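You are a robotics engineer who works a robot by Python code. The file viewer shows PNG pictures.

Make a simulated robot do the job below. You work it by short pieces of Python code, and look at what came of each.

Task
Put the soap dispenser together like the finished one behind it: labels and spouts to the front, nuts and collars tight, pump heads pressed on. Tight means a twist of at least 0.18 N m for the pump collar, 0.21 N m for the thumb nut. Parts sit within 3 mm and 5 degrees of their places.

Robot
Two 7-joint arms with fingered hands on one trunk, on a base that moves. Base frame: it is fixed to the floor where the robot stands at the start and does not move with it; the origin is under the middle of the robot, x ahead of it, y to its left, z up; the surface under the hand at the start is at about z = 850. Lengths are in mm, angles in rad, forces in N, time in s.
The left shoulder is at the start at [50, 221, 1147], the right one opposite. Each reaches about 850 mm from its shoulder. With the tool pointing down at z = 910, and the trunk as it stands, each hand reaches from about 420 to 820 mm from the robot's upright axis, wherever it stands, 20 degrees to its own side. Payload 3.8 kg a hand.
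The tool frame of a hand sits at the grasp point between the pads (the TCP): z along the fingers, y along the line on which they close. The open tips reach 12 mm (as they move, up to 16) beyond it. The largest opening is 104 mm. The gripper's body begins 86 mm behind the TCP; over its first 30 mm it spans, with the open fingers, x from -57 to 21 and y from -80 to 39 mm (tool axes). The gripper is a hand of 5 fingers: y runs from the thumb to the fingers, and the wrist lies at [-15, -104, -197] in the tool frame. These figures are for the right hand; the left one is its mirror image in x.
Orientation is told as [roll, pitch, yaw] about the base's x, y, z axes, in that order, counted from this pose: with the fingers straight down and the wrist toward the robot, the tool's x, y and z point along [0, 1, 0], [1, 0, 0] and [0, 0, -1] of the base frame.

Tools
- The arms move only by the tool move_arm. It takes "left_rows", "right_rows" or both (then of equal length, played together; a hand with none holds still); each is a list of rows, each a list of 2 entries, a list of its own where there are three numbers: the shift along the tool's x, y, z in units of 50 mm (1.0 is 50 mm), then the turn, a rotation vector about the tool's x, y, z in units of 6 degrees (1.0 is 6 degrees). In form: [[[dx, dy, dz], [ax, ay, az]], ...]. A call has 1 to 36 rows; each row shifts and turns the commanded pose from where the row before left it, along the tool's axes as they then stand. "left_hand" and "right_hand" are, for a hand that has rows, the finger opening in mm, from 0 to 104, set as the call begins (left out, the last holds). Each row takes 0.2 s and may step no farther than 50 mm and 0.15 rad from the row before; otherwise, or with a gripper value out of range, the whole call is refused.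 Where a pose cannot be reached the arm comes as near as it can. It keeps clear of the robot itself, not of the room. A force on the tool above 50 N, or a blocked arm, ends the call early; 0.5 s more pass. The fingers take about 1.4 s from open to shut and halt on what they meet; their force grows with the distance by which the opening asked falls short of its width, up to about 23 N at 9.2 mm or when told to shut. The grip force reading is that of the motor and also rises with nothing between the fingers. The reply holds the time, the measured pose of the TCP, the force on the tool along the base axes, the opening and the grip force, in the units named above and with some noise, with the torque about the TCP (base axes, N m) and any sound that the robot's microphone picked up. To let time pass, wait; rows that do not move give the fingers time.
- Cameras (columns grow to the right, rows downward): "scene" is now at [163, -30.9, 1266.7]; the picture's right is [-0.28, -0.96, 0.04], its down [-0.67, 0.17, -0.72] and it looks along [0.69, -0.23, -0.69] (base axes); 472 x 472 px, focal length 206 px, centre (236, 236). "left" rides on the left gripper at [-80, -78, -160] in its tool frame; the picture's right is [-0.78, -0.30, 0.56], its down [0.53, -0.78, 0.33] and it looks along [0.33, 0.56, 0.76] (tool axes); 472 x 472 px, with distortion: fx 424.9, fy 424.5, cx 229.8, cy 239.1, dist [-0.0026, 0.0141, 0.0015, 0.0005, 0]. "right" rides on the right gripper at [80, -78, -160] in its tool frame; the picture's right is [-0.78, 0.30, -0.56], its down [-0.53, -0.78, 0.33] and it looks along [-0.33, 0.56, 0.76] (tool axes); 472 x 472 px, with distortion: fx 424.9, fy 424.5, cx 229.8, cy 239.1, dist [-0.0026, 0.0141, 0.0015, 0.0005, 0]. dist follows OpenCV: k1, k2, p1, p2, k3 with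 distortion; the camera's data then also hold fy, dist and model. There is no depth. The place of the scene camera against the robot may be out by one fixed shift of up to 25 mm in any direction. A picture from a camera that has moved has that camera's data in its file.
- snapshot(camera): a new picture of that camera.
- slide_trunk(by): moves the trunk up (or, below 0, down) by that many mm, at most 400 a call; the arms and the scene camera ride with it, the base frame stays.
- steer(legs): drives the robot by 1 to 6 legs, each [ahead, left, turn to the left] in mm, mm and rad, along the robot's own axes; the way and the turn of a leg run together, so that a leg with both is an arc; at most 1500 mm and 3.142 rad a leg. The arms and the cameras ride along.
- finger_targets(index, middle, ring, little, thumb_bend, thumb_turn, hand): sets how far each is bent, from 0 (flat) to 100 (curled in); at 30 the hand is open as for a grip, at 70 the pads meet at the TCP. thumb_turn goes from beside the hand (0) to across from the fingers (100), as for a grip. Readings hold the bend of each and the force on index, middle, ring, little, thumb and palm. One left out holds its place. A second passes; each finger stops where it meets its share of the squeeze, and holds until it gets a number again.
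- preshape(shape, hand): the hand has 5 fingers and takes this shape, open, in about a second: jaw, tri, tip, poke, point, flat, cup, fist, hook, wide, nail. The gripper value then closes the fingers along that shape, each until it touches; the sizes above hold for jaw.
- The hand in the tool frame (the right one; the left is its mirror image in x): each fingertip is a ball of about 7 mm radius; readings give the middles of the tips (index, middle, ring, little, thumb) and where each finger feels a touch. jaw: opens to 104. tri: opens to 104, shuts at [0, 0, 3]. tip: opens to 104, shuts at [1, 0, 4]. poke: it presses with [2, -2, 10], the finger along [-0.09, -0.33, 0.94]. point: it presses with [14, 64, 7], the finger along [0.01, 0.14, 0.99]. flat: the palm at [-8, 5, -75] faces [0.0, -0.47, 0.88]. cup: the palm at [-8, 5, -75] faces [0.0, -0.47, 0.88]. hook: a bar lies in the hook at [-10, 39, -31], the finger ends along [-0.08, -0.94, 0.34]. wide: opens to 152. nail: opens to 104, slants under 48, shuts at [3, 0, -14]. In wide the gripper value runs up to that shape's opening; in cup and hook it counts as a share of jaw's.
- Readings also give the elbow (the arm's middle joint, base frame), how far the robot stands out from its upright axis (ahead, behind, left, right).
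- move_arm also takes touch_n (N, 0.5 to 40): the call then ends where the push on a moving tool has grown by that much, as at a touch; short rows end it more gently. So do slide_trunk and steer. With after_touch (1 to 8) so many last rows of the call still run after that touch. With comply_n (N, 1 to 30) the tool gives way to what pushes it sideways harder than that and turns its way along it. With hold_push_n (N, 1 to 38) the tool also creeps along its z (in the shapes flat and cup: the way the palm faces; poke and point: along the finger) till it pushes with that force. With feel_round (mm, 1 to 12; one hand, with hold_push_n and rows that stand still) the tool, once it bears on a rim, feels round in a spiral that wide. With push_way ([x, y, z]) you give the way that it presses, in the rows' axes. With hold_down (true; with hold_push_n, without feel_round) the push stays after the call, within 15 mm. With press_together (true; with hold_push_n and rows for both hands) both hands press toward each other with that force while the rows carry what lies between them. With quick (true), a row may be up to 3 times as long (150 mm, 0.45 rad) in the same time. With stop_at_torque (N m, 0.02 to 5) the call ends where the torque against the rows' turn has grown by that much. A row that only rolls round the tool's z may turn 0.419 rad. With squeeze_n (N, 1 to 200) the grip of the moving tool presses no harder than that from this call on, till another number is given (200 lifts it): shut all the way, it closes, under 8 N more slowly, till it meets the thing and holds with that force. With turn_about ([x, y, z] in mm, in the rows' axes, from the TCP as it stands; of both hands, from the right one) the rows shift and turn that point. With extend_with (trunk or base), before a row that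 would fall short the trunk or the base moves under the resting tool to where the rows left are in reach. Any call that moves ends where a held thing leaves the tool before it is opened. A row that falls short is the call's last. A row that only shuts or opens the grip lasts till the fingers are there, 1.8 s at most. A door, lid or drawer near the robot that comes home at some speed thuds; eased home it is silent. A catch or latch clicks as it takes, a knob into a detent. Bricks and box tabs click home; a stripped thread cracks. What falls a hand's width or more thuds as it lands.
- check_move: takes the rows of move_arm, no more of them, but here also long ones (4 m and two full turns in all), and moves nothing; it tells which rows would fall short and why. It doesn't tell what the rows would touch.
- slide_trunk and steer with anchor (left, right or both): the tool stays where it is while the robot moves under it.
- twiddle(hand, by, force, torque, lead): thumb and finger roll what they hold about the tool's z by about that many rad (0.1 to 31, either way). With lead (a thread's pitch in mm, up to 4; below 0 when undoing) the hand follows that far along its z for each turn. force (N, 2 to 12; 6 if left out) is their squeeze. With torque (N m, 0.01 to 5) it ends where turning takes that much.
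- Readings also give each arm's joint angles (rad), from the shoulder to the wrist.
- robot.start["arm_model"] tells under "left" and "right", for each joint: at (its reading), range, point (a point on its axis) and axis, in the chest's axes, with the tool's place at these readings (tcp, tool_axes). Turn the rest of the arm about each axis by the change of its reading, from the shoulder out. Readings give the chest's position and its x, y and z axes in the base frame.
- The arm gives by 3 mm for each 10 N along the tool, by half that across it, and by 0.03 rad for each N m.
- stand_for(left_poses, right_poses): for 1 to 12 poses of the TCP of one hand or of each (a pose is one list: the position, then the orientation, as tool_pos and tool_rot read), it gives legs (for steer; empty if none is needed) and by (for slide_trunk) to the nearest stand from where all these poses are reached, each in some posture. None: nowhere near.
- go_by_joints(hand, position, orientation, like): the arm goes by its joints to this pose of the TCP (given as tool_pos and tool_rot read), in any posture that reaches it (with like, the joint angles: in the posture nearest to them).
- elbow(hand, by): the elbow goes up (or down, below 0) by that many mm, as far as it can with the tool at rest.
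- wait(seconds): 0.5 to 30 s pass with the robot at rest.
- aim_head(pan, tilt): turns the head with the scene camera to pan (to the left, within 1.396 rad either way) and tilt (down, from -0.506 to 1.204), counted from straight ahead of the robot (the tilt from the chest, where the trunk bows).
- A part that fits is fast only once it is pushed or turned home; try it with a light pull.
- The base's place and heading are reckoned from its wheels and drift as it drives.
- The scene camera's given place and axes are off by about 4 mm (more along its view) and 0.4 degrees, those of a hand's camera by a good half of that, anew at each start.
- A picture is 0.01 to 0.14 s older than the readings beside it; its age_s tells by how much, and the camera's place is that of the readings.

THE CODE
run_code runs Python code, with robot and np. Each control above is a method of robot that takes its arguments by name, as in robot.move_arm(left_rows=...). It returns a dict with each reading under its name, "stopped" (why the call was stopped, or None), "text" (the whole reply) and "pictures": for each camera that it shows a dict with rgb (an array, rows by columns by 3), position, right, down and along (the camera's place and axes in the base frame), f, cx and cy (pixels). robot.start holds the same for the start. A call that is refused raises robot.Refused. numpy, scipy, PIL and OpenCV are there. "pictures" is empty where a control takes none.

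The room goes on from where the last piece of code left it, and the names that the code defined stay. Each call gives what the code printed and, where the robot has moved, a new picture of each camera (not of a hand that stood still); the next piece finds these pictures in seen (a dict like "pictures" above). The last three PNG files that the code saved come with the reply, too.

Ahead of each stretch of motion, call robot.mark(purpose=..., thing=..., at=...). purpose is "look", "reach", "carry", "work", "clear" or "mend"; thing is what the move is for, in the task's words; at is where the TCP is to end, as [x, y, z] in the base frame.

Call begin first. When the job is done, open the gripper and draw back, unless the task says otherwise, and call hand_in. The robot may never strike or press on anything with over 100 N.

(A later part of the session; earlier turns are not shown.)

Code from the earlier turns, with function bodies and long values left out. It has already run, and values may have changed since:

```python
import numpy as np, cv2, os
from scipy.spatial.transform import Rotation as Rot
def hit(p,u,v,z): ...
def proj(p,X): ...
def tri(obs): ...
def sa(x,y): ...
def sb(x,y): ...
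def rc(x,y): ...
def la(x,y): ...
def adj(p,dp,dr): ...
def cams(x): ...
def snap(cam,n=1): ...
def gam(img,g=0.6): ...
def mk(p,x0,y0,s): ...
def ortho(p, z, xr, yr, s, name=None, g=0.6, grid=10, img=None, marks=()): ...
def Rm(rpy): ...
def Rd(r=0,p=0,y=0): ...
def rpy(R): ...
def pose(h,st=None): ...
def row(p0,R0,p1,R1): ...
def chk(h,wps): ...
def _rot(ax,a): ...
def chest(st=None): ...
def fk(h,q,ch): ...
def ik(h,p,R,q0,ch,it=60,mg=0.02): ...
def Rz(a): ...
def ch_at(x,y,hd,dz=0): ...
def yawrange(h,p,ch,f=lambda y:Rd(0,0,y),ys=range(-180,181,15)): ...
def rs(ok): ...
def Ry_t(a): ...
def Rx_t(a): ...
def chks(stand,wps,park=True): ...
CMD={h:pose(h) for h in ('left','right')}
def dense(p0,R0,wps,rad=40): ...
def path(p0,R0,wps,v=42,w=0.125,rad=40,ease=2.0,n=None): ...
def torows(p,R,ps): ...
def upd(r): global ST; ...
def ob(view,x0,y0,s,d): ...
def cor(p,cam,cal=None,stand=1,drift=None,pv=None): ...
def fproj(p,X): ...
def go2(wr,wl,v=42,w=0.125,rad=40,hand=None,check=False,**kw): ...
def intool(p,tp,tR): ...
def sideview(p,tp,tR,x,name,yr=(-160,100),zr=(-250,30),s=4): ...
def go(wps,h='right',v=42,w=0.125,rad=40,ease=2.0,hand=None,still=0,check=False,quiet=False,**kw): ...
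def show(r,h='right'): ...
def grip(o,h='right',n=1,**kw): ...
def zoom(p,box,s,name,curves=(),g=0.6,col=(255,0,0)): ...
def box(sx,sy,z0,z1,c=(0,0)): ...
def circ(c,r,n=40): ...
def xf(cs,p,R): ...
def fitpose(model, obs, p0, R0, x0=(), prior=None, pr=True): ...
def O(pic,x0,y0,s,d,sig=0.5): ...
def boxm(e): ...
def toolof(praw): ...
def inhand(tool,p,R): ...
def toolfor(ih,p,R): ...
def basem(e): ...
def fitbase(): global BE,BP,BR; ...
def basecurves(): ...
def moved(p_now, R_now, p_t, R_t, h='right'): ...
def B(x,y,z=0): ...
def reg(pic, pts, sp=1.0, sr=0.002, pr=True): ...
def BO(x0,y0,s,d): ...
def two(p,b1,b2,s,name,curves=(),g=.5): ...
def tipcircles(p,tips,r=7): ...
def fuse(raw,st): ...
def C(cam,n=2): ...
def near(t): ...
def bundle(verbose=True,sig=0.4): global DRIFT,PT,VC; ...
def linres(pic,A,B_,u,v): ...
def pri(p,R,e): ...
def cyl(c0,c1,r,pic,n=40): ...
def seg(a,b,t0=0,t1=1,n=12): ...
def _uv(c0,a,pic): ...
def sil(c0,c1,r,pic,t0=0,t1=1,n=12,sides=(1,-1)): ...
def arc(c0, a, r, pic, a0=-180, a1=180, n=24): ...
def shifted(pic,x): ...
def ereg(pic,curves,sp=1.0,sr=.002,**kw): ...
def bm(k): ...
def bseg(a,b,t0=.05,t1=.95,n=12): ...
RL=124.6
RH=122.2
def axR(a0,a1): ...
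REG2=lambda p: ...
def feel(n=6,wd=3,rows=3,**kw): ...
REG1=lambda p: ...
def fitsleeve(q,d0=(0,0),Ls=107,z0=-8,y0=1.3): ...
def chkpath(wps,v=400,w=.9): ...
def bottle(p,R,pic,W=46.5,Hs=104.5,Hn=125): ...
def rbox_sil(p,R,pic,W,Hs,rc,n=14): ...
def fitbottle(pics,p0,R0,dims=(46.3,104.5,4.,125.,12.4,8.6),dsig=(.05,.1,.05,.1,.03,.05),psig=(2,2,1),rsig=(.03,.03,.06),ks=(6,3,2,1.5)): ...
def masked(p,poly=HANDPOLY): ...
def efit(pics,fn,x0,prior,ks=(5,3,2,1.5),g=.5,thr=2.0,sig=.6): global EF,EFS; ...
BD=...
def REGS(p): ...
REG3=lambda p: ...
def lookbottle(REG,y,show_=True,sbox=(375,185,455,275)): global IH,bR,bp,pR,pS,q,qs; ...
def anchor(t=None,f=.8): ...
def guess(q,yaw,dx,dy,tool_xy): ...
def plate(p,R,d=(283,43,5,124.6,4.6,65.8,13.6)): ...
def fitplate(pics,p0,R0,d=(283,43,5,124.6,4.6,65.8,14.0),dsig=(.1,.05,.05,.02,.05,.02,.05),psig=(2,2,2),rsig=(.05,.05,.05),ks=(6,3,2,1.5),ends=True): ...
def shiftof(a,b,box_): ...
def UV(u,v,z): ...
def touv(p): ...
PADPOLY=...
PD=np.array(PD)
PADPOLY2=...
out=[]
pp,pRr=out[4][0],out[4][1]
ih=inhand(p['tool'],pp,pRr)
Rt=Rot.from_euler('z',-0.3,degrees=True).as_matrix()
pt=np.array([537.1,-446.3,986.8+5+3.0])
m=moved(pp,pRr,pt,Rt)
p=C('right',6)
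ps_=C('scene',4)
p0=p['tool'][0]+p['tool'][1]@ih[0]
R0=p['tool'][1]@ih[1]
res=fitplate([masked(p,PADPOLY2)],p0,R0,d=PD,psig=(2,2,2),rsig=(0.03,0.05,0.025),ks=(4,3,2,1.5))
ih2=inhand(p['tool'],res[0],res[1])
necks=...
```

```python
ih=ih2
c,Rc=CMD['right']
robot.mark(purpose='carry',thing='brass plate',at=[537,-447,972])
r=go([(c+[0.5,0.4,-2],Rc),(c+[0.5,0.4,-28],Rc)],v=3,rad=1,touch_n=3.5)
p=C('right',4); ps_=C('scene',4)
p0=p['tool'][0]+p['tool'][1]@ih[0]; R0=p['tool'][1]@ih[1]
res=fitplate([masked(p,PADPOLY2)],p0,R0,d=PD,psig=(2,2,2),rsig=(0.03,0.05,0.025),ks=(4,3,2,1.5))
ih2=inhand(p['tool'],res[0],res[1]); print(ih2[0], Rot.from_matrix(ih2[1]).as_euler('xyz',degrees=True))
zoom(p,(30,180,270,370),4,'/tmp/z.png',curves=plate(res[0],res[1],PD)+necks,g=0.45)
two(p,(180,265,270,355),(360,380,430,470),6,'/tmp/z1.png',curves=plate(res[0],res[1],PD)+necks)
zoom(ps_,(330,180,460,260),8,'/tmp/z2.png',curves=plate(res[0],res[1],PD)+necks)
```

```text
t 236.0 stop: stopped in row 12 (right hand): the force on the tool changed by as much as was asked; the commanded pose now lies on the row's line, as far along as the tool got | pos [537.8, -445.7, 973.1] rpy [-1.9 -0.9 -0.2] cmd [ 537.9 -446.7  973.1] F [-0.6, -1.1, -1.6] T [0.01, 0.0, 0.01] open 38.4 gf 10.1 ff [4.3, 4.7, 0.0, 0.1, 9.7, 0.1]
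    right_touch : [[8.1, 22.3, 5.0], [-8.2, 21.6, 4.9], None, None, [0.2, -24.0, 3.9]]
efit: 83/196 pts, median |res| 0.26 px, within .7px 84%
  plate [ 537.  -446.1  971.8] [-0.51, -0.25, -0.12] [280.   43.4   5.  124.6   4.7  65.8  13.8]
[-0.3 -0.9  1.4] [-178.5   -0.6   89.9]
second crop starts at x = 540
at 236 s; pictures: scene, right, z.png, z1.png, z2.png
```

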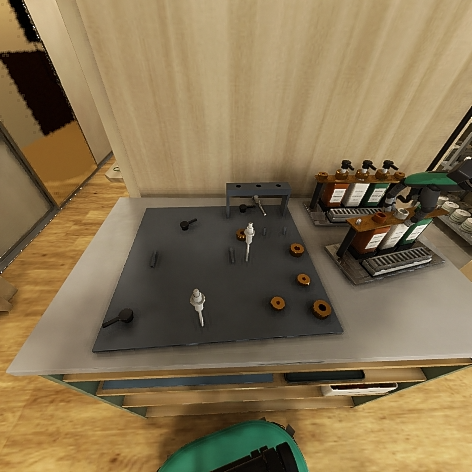

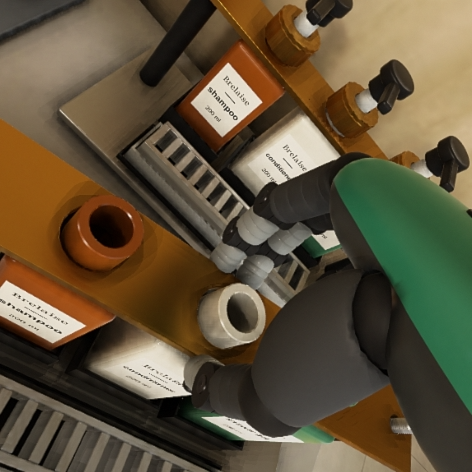

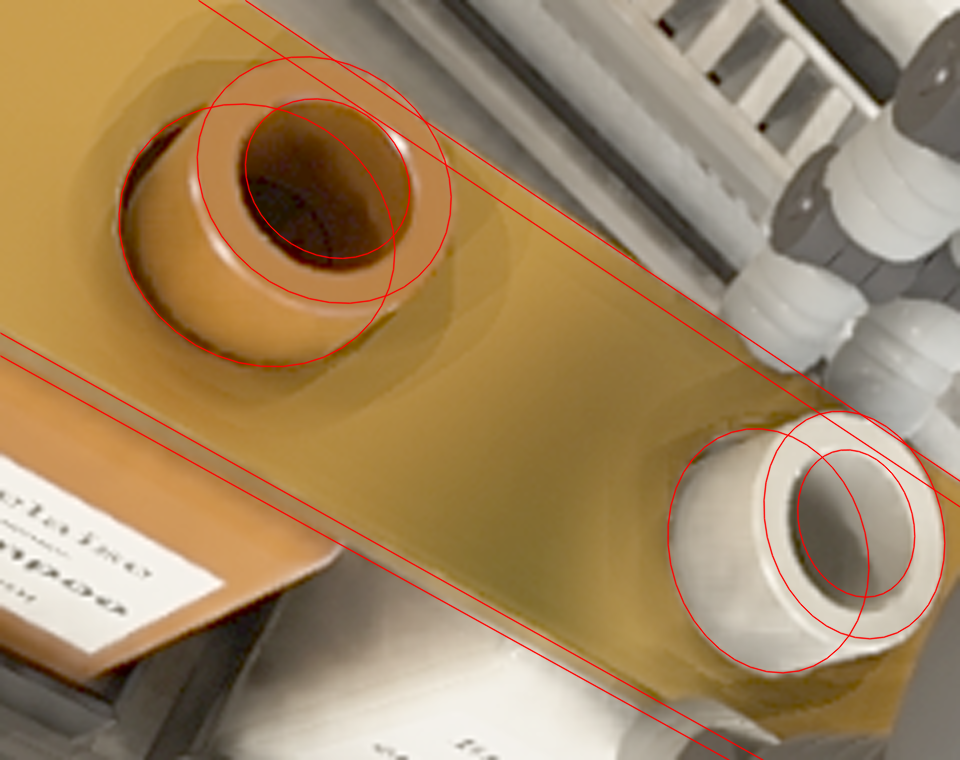

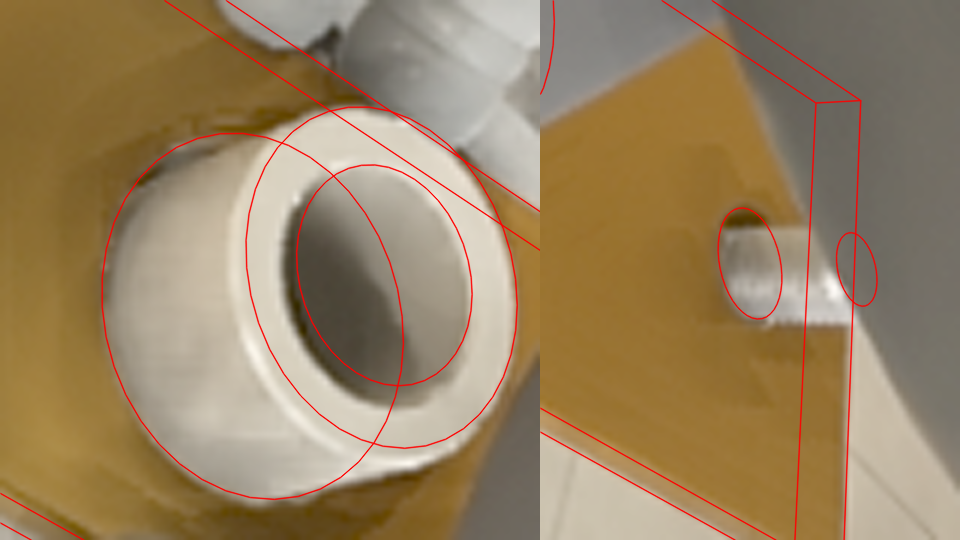

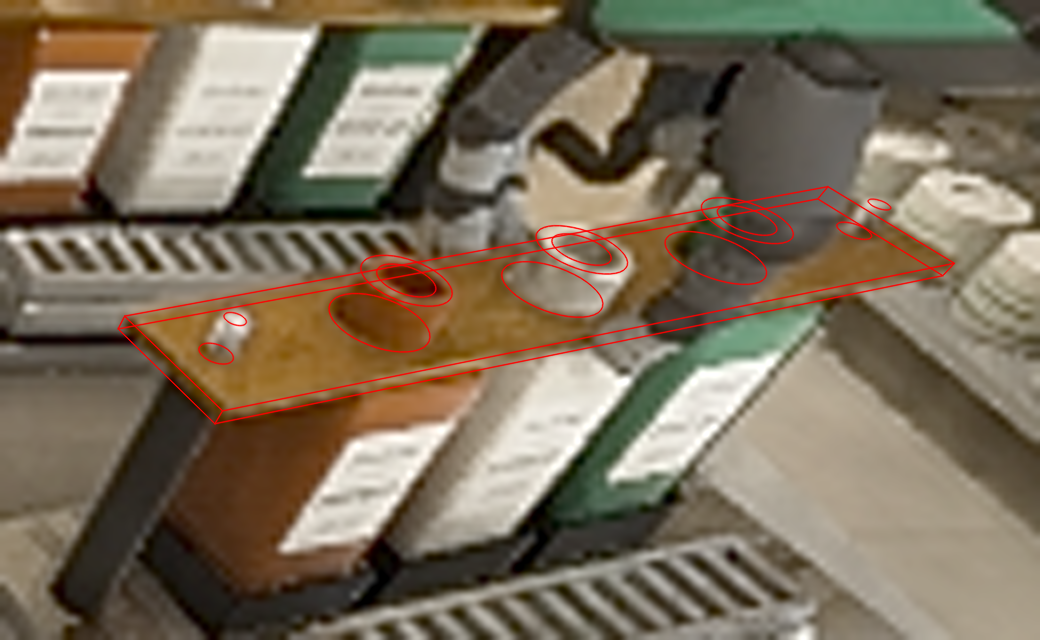

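```python
robot.mark(purpose='clear',thing='brass plate',at=[537,-446,1015])
r=grip(58,n=1)
c,Rc=CMD['right']
pc=C('right',4)
R0_=Rd(0,0,10)
robot.mark(purpose='reach',thing='thumb nut',at=[486,-179,868])
r=go([(c+[0,0,50],Rc,25),(np.array([503,-262,1018.]),R0_,50),(np.array([486,-179,918.]),R0_)],v=42,ease=2)
r=upd(robot.preshape(shape='tip',hand='right')); show(r); print(r['right_fingertips'])
p=C('right',6); ps_=C('scene',6)
nA=np.array([486.1,-179.2,874.3])
uv=fproj(p,nA[None])[0].astype(int); print(uv)
zoom(p,(uv[0]-55,uv[1]-55,uv[0]+55,uv[1]+55),8,'/tmp/z.png',curves=[circ(nA,14),circ(nA-[0,0,16],14),circ(nA,4.5)])
zoom(ps_,(300,160,460,290),6,'/tmp/z2.png',curves=plate(B(0,0,109.7),BR,PD))
```

```text
t 237.7 stop: None | pos [537.4, -445.5, 972.6] rpy [-1.9 -1.  -0.2] cmd [ 537.9 -446.7  973.1] F [0.3, -0.2, 0.3] T [0.03, 0.01, 0.01] open 57.6 gf 0.1 ff [0.0, 0.1, 0.0, 0.1, 0.0, 0.0]
    left_mean force : [-0.13, -0.16, -0.02]
    right_mean force : [0.18, -0.16, -0.61]
    tips [[8.9, 36.3, 4.2], [-7.8, 36.1, 3.2], [-24.8, -7.3, -55.8], [-36.4, -7.7, -61.7], [0.1, -36.2, 3.3]]
t 240.6 stop: None | pos [487.0, -176.0, 916.2] rpy [ 0.  -0.1  9.9] cmd [ 486. -179.  918.] F [-0.2, -0.2, -0.1] T [0.0, 0.0, 0.0] open 57.5 gf 0.1 ff [0.0, 0.0, 0.0, 0.1, 0.1, 0.0]
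t 241.4 stop: None | pos [486.7, -175.4, 917.2] rpy [ 0.  -0.1  9.9] cmd [ 486. -179.  918.] F [-0.8, 0.2, -0.1] T [-0.04, -0.04, -0.02] open 93.2 gf 0.1 ff [0.0, 0.0, 0.0, 0.0, 0.0, 0.0]
[[-0.7, 58.5, 2.1], [-9.0, -4.4, -43.5], [-24.8, -7.3, -55.8], [-37.5, -7.5, -62.0], [0.4, -59.0, 1.8]]
[182 333]
at 242 s; pictures: scene, right, z.png, z2.png
```

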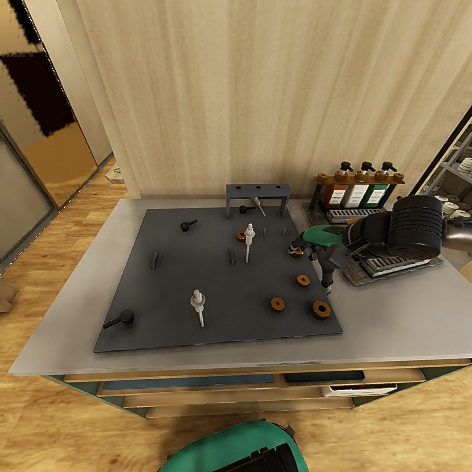

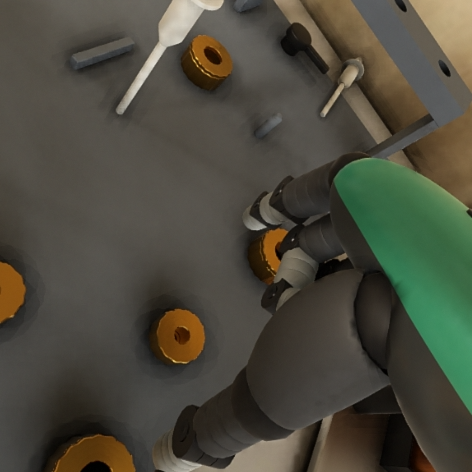

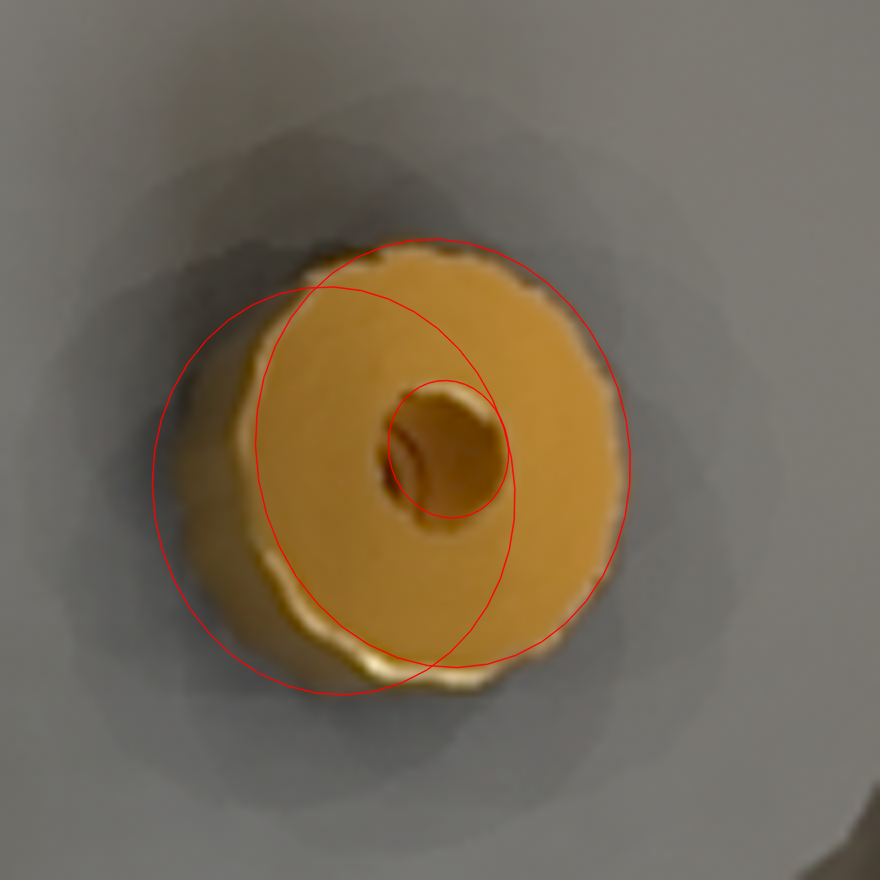

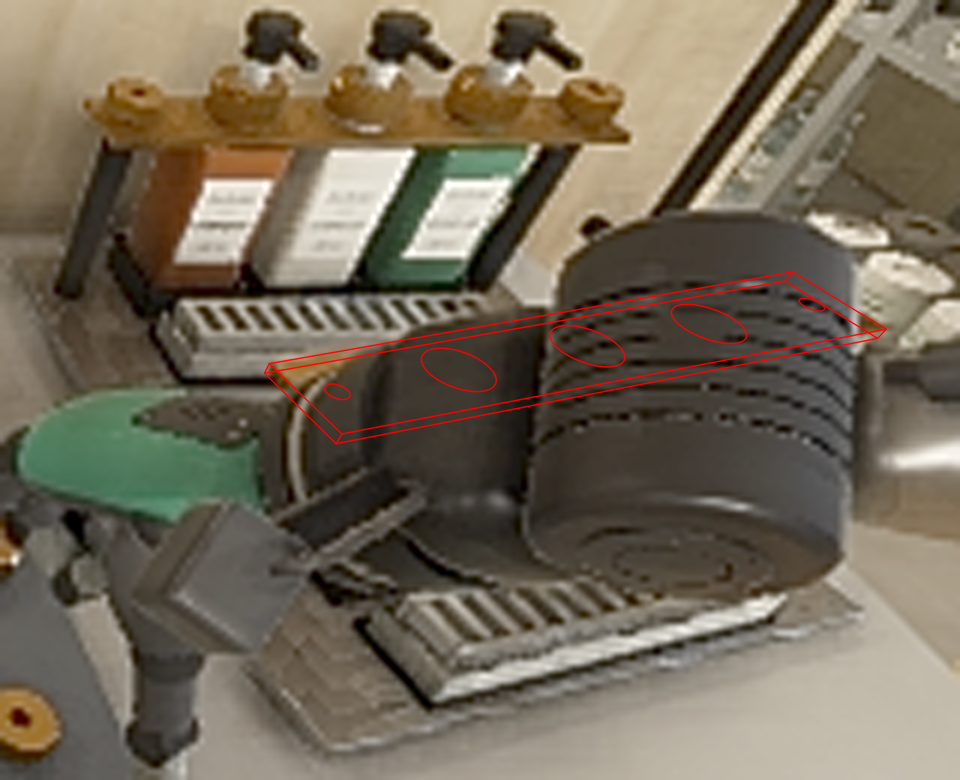

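```python
def fitring(pics,t0,a0=(0,0,1),d=(14.3,13,4.5),dsig=(.05,.1,.1),psig=(2,2,2),asig=.002,ks=(4,3,2,1.5),zbot=None,pr=True):
    t0=np.array(t0,float); a0=np.array(a0,float)/np.linalg.norm(a0); d=np.array(d,float)
    e1=np.cross([0,1,0],a0); e1/=np.linalg.norm(e1); e2=np.cross(a0,e1)
    def un(x):
        a=a0+x[3]*e1+x[4]*e2; return t0+x[:3],a/np.linalg.norm(a),x[5:]
    def fn(x):
        t,a,(r_,h_,rh)=un(x); cs=[]
        for i,pic in enumerate(pics):
            big=pic['f']>300
            cs.append((i,arc(t,a,r_,pic,n=40 if big else 16)))
            cs.append((i,arc(t-h_*a,a,r_,pic,-75,75,n=14 if big else 6)))
            if big and rh>0: cs.append((i,arc(t,a,rh,pic,n=18)))
        return cs
    def pri(x):
        t,a,dd=un(x); o=[x[:3]/psig,x[3:5]/asig,(x[5:]-d)/dsig]
        if zbot is not None: o.append([(t[2]-dd[1]-zbot)/.2])
        return np.concatenate(o)
    x=efit(pics,fn,np.r_[np.zeros(5),d],pri,ks=ks)
    t,a,dd=un(x)
    if pr: print('  ring top',np.round(t,1).tolist(),'axis deg',np.round(np.degrees(a[:2]),1).tolist(),'dims',np.round(dd,2).tolist())
    return t,a,dd
def ringc(t,a,dd,pic): return [arc(t,a,dd[0],pic,n=40),arc(t-dd[1]*a,a,dd[0],pic,-90,90),arc(t,a,dd[2],pic)]
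t,a,dd=fitring([p,ps_],nA-[0,0,1.5],dsig=(1,2,1),zbot=859.3,ks=(3,2,1.5))
zoom(p,(uv[0]-55,uv[1]-55,uv[0]+55,uv[1]+55),8,'/tmp/z.png',curves=ringc(t,a,dd,p))
print(inhand(p['tool'],t,np.eye(3))[0])
```

```text
efit: 89/94 pts, median |res| 0.32 px, within .7px 87%
  ring top [487.0, -180.6, 869.9] axis deg [-0.0, 0.0] dims [14.51, 10.52, 4.63]
[-4.2  0.  47.9]
at 242 s; pictures: z.png
```

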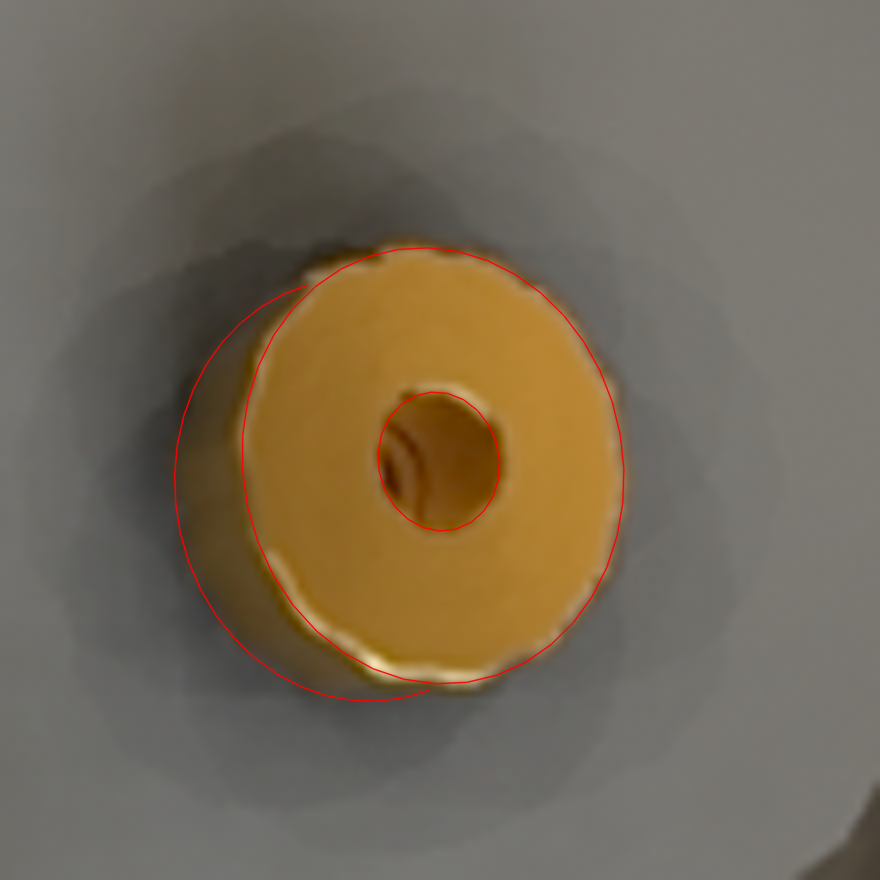

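```python
t,a,dd=fitring([p,ps_],nA-[0.5,0,0.5],d=(14.2,10.3,4.5),dsig=(1,2,1),psig=(3,3,3),ks=(3,2,1.5))
print(inhand(p['tool'],t,np.eye(3))[0])
uvs=fproj(ps_,t[None])[0].astype(int)
zoom(ps_,(uvs[0]-40,uvs[1]-20,uvs[0]+40,uvs[1]+45),12,'/tmp/z.png',curves=ringc(t,a,dd,ps_))
zoom(p,(150,0,400,150),4,'/tmp/z1.png')
zoom(pc,(150,0,472,200),3,'/tmp/z2.png')
```

```text
efit: 87/94 pts, median |res| 0.23 px, within .7px 94%
  ring top [484.4, -178.6, 875.6] axis deg [0.0, 0.0] dims [14.13, 9.54, 4.48]
[-1.8 -2.2 42.2]
at 242 s; pictures: z.png, z1.png, z2.png
```

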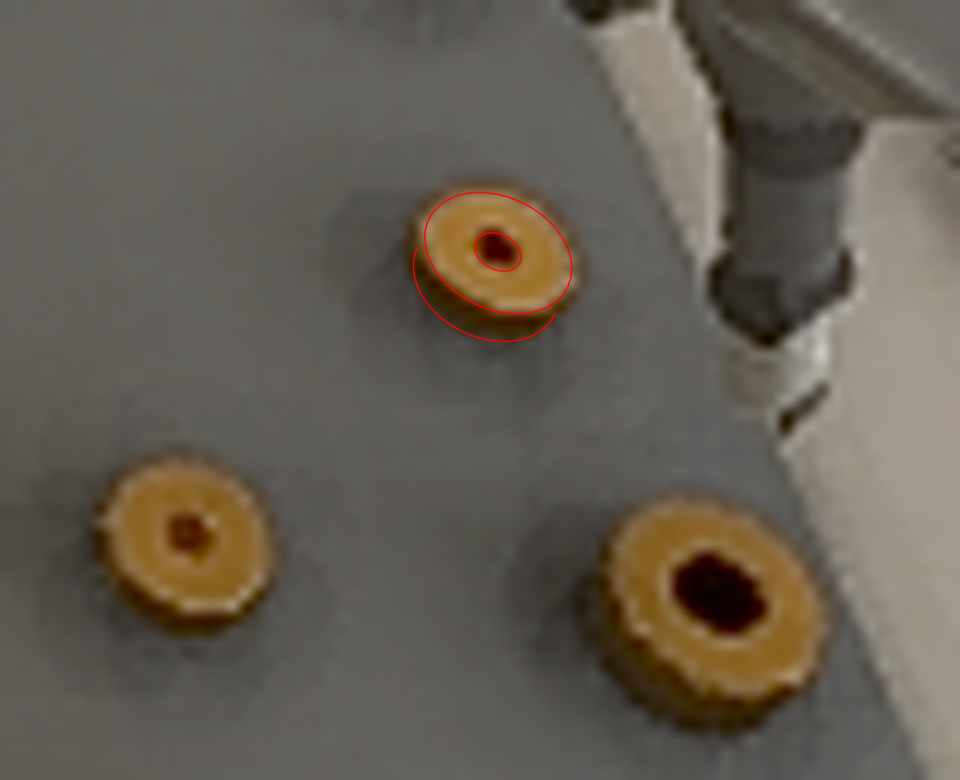

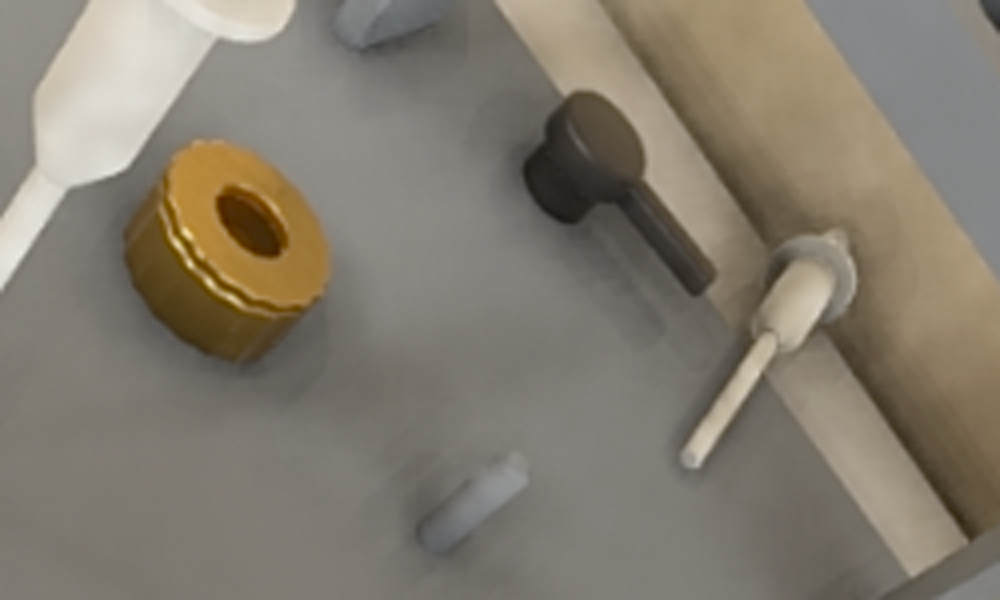

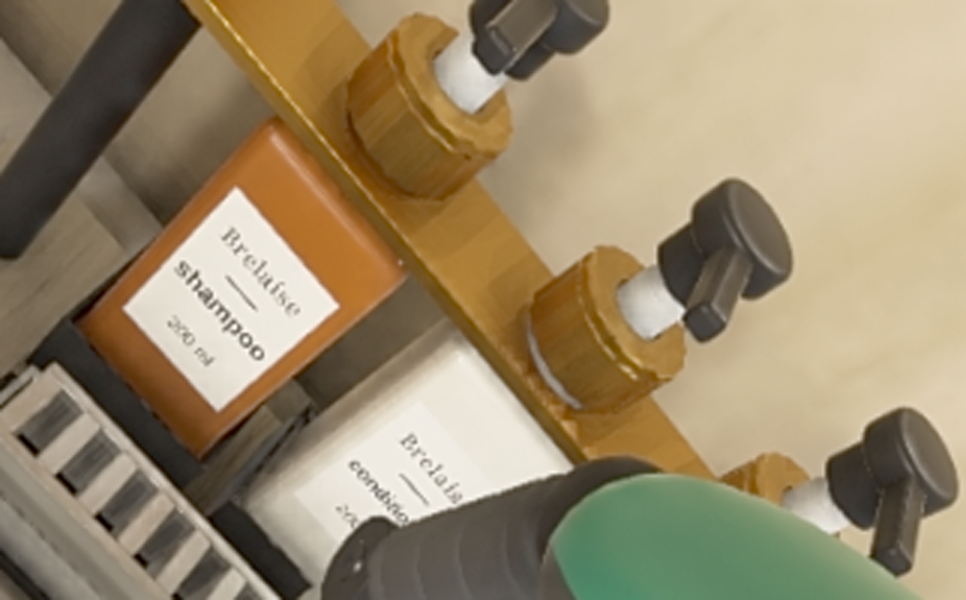

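```python
ND=np.array([14.2,9.8,4.5])
c,Rc=CMD['right']
tgt=c+Rc@np.array([-2.7,-1.85,44.4])
r=go([(tgt,Rc)],v=10,hand=42,still=1)
print(r['right_fingertips'])
p=C('right',4)
TIPPOLY=np.array([[222,250],[245,195],[300,150],[472,140],[472,472],[400,472],[385,385],[330,440],[300,460],[240,472],[178,472],[178,400],[180,352],[215,350],[250,365],[262,320],[262,285],[235,280]],np.float32)
t,a,dd=fitring([masked(p,TIPPOLY)],np.array([484.9,-178.9,874.9]),d=ND,psig=(3,3,1),ks=(5,3,2,1.5))
print(inhand(p['tool'],t,np.eye(3))[0])
zoom(p,(160,220,320,400),5,'/tmp/z.png',curves=ringc(t,a,dd,p))
```

```text
t 243.8 stop: None | pos [484.9, -179.6, 873.6] rpy [ 0.  -0.1  9.9] cmd [ 484.6 -182.   873.6] F [0.6, -0.3, 0.9] T [0.02, 0.01, 0.0] open 42.2 gf 0.0 ff [0.0, 0.1, 0.1, 0.1, 0.0, 0.0]
[[0.4, 27.6, 4.0], [-8.5, -3.7, -46.9], [-24.8, -7.3, -55.8], [-37.5, -7.5, -62.0], [1.5, -29.2, 3.1]]
efit: 65/72 pts, median |res| 0.32 px, within .7px 78%
  ring top [485.3, -179.2, 873.6] axis deg [0.0, -0.0] dims [14.17, 9.78, 4.46]
[0.9 0.6 0.8]
at 244 s; pictures: scene, right, z.png
```

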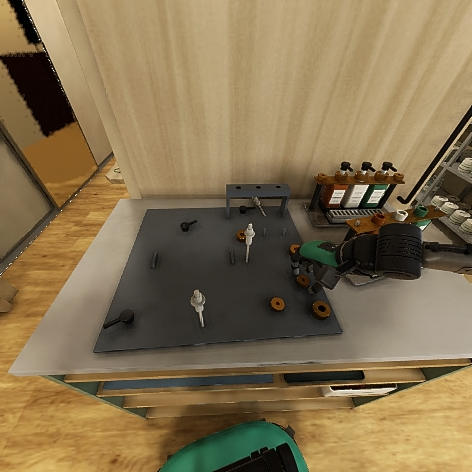

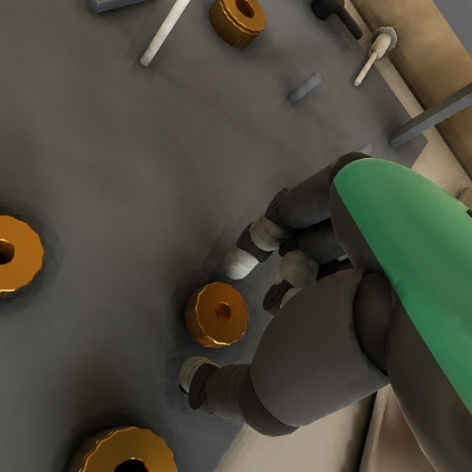

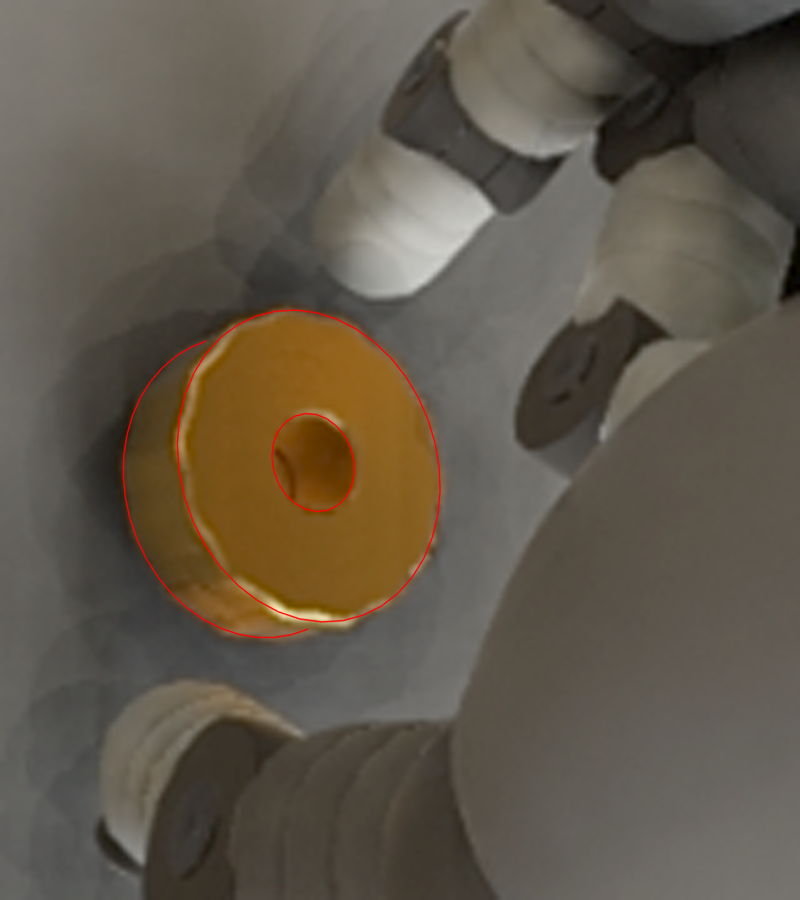

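```python
c,Rc=CMD['right']
r=go([(c+[0,0,-1.3],Rc)],v=2,hand=0,still=2,squeeze_n=9)
print(r['right_fingertips'],r.get('right_touch'))
if min(r['right_finger forces'][0],r['right_finger forces'][4])<6: r=grip(0,n=1)
p=C('right',4)
t,a,dd=fitring([masked(p,TIPPOLY)],t,d=ND,psig=(3,3,1),asig=.05,ks=(5,3,2,1.5))
ihn=inhand(p['tool'],t,np.eye(3))[0]; print(ihn)
zoom(p,(160,220,320,400),5,'/tmp/z.png',curves=ringc(t,a,dd,p))
print(B(0,124.6,122.2),B(0,-124.6,122.2))
```

```text
t 245.0 stop: None | pos [485.4, -179.7, 872.0] rpy [ 0.  -0.1  9.9] cmd [ 484.6 -182.   872.3] F [-0.1, 0.6, 0.0] T [0.02, 0.02, 0.0] open 23.2 gf 8.9 ff [4.9, 0.0, 0.0, 0.1, 4.9, 0.0]
    left_mean force : [-0.06, 0.07, 0.38]
    right_mean force : [-0.06, 0.01, -0.12]
    right_touch : [[0.9, 13.0, 4.2], None, None, None, [0.5, -14.6, 2.8]]
[[1.0, 17.6, 4.6], [-9.1, -4.2, -48.4], [-24.5, -7.2, -57.0], [-36.2, -8.0, -62.5], [-0.5, -20.1, 3.1]] [[0.9, 13.0, 4.2], None, None, None, [0.5, -14.6, 2.8]]
t 245.7 stop: None | pos [485.5, -179.7, 871.9] rpy [ 0.  -0.1  9.9] cmd [ 484.6 -182.   872.3] F [0.4, -0.3, 0.1] T [0.01, 0.01, 0.02] open 21.4 gf 9.2 ff [8.0, 0.0, 0.0, 0.0, 8.0, 0.1]
    left_mean force : [0.04, -0.3, -0.32]
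    right_mean force : [-0.03, 0.13, 0.01]
    right_touch : [[0.1, 12.0, 4.0], None, None, None, [1.4, -14.7, 3.2]]
    tips [[-0.7, 16.9, 3.3], [-8.2, -4.3, -55.1], [-24.7, -7.8, -62.5], [-36.1, -8.5, -67.5], [-0.5, -20.1, 3.1]]
efit: 61/72 pts, median |res| 0.31 px, within .7px 79%
  ring top [484.6, -180.0, 872.9] axis deg [1.9, 0.1] dims [14.18, 9.81, 4.51]
[ 0.5 -0.8 -0.1]
[ 537.9 -322.   983.1] [ 536.4 -571.2  983.4]
at 246 s; pictures: scene, right, z.png
```

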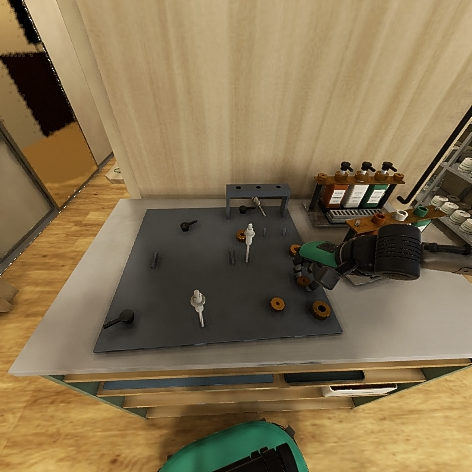

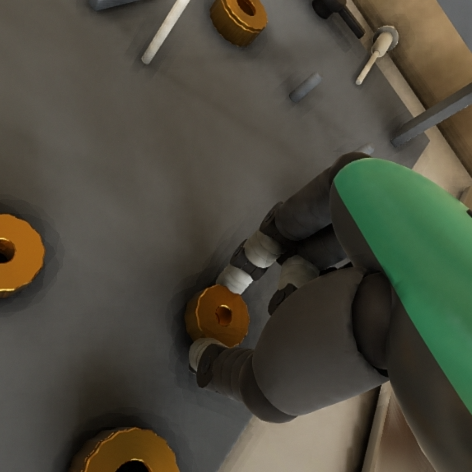

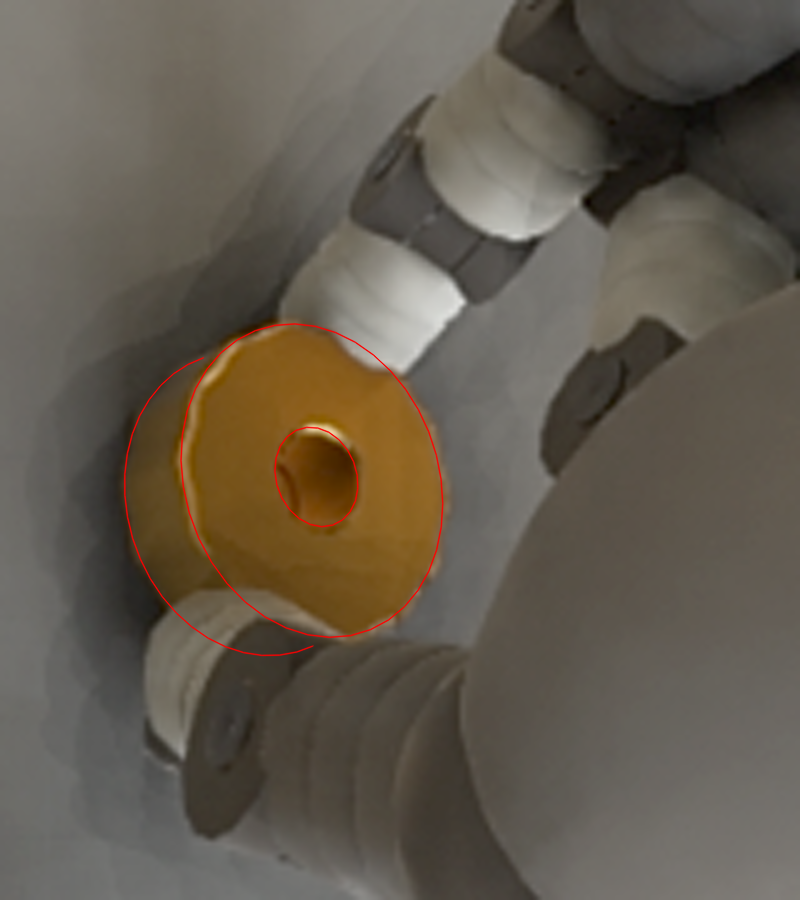

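```python
robot.mark(purpose='carry',thing='thumb nut',at=[538,-322,995])
c,Rc=CMD['right']; off=c-pose('right')[0]
Rn=Rd(0,0,10)
rod1=B(0,124.6,122.2); rod2=B(0,-124.6,122.2)
tg=rod1+[0,0,15.5+14]-Rn@np.array([0.5,-1,0])+off
r=go([(c+[0,0,70],Rc,40),(np.array([510,-255,1030.]),Rn,45),(tg+[0,0,10],Rn,10),(tg,Rn)],v=42,still=1)
p=C('right',6); ps_=C('scene',6)
tp,tR=p['tool']
t,a,dd=fitring([masked(p,TIPPOLY)],tp+tR@ihn,d=ND,psig=(2,2,1),asig=.08,ks=(4,3,2,1.5))
ihn=inhand(p['tool'],t,np.eye(3))[0]; print(ihn)
rodc=lambda rd:[circ(rd,3),circ(rd-[0,0,1],4),circ(rd-[0,0,12.5],4),circ(rd-[0,0,12.5],4.7)]
zoom(p,(120,240,300,420),5,'/tmp/z.png',curves=ringc(t,a,dd,p)+rodc(rod1)+plate(B(0,0,109.7),BR,PD))
zoom(ps_,(320,180,400,250),12,'/tmp/z2.png',curves=ringc(t,a,dd,ps_)+rodc(rod1)+plate(B(0,0,109.7),BR,PD))
```

```text
t 248.1 stop: None | pos [537.4, -323.3, 1012.2] rpy [ 0.  -0.1  9.9] cmd [ 538.1 -324.6 1013. ] F [0.2, 0.9, -0.8] T [-0.01, 0.0, 0.01] open 22.5 gf 9.6 ff [8.6, 0.0, 0.0, 0.0, 8.5, 0.0]
    right_touch : [[-0.5, 13.1, 3.5], None, None, None, [1.2, -14.0, 3.1]]
efit: 64/72 pts, median |res| 0.44 px, within .7px 70%
  ring top [537.4, -323.2, 1011.1] axis deg [3.5, -3.2] dims [14.18, 9.84, 4.43]
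[ 0.  -0.4  0.4]
at 248 s; pictures: scene, right, z.png, z2.png
```

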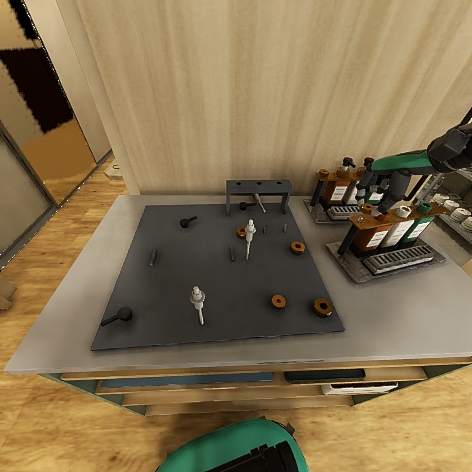

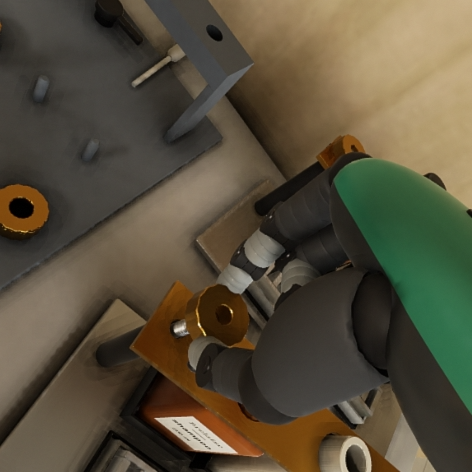

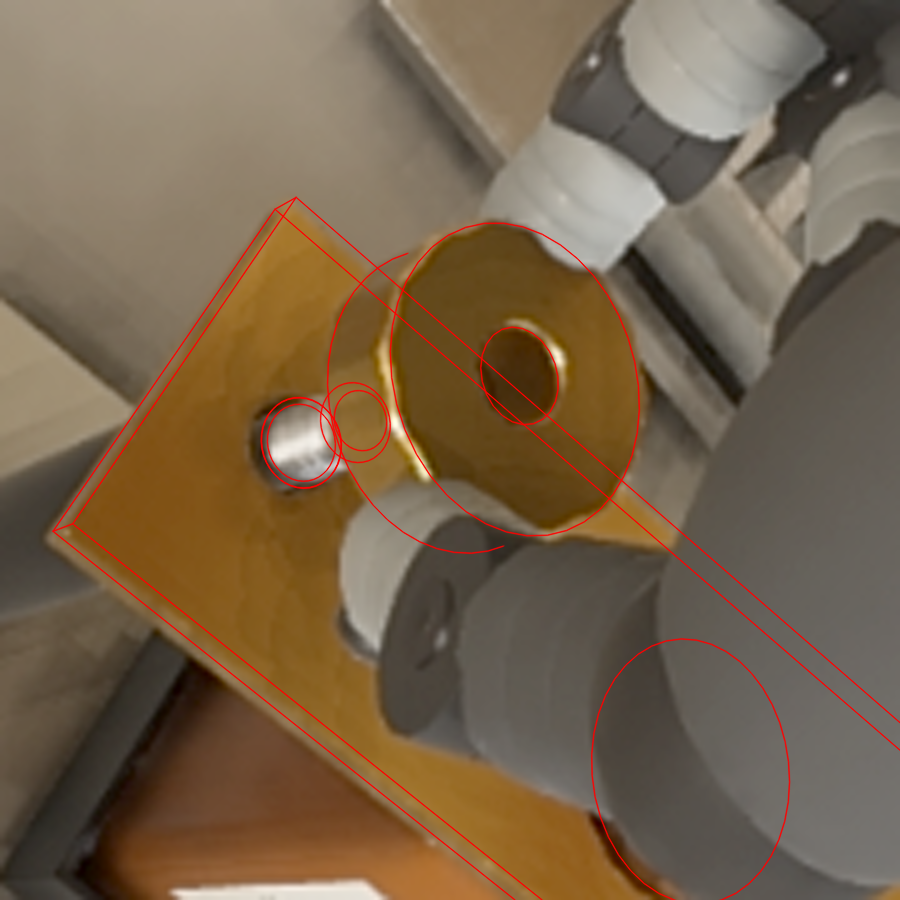

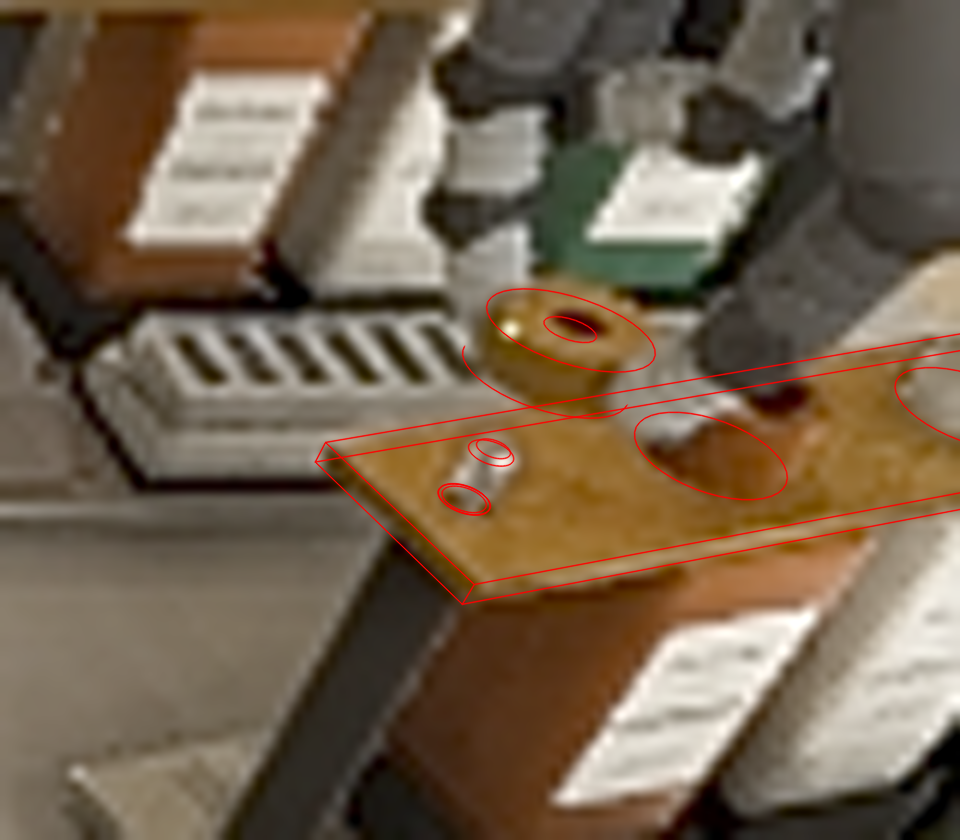

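```python
ihn=np.array([0.5,-0.5,-0.3])
c,Rc=CMD['right']; print(p['tool'][0], p['tool'][0]+p['tool'][1]@ihn)
r=go([(c+[0.8,0.4,-6],Rc),(c+[0.8,0.4,-27],Rc)],v=3,rad=2,touch_n=2.5)
print(r['right_fingertips'])
p=C('right',6); ps_=C('scene',6)
tp,tR=p['tool']; t=tp+tR@ihn; print(t)
zoom(p,(140,240,300,400),5,'/tmp/z.png',curves=ringc(t,np.array([0,0,1.]),ND,p)+rodc(rod1)+plate(B(0,0,109.7),BR,PD))
zoom(ps_,(320,180,400,250),12,'/tmp/z2.png',curves=ringc(t,np.array([0,0,1.]),ND,ps_)+rodc(rod1))
```

```text
[ 537.7 -323.1 1011.5] [ 537.2 -322.7 1011.8]
t 251.1 stop: stopped in row 12 (right hand): the force on the tool changed by as much as was asked; the commanded pose now lies on the row's line, as far along as the tool got | pos [539.0, -322.1, 989.6] rpy [ 0.  -0.1  9.9] cmd [ 538.9 -324.2  989.6] F [0.1, -0.1, 0.6] T [-0.01, 0.01, -0.03] open 22.2 gf 8.3 ff [8.4, 0.0, 0.1, 0.0, 8.2, 0.1]
    right_touch : [[-0.1, 13.7, 4.0], None, None, None, [-0.2, -14.4, 2.8]]
[[-0.7, 16.9, 3.3], [-8.6, -2.3, -58.7], [-24.9, -4.1, -65.1], [-36.6, -5.8, -69.7], [0.2, -21.2, 2.8]]
[ 538.2 -321.8  989.9]
at 251 s; pictures: scene, right, z.png, z2.png
```

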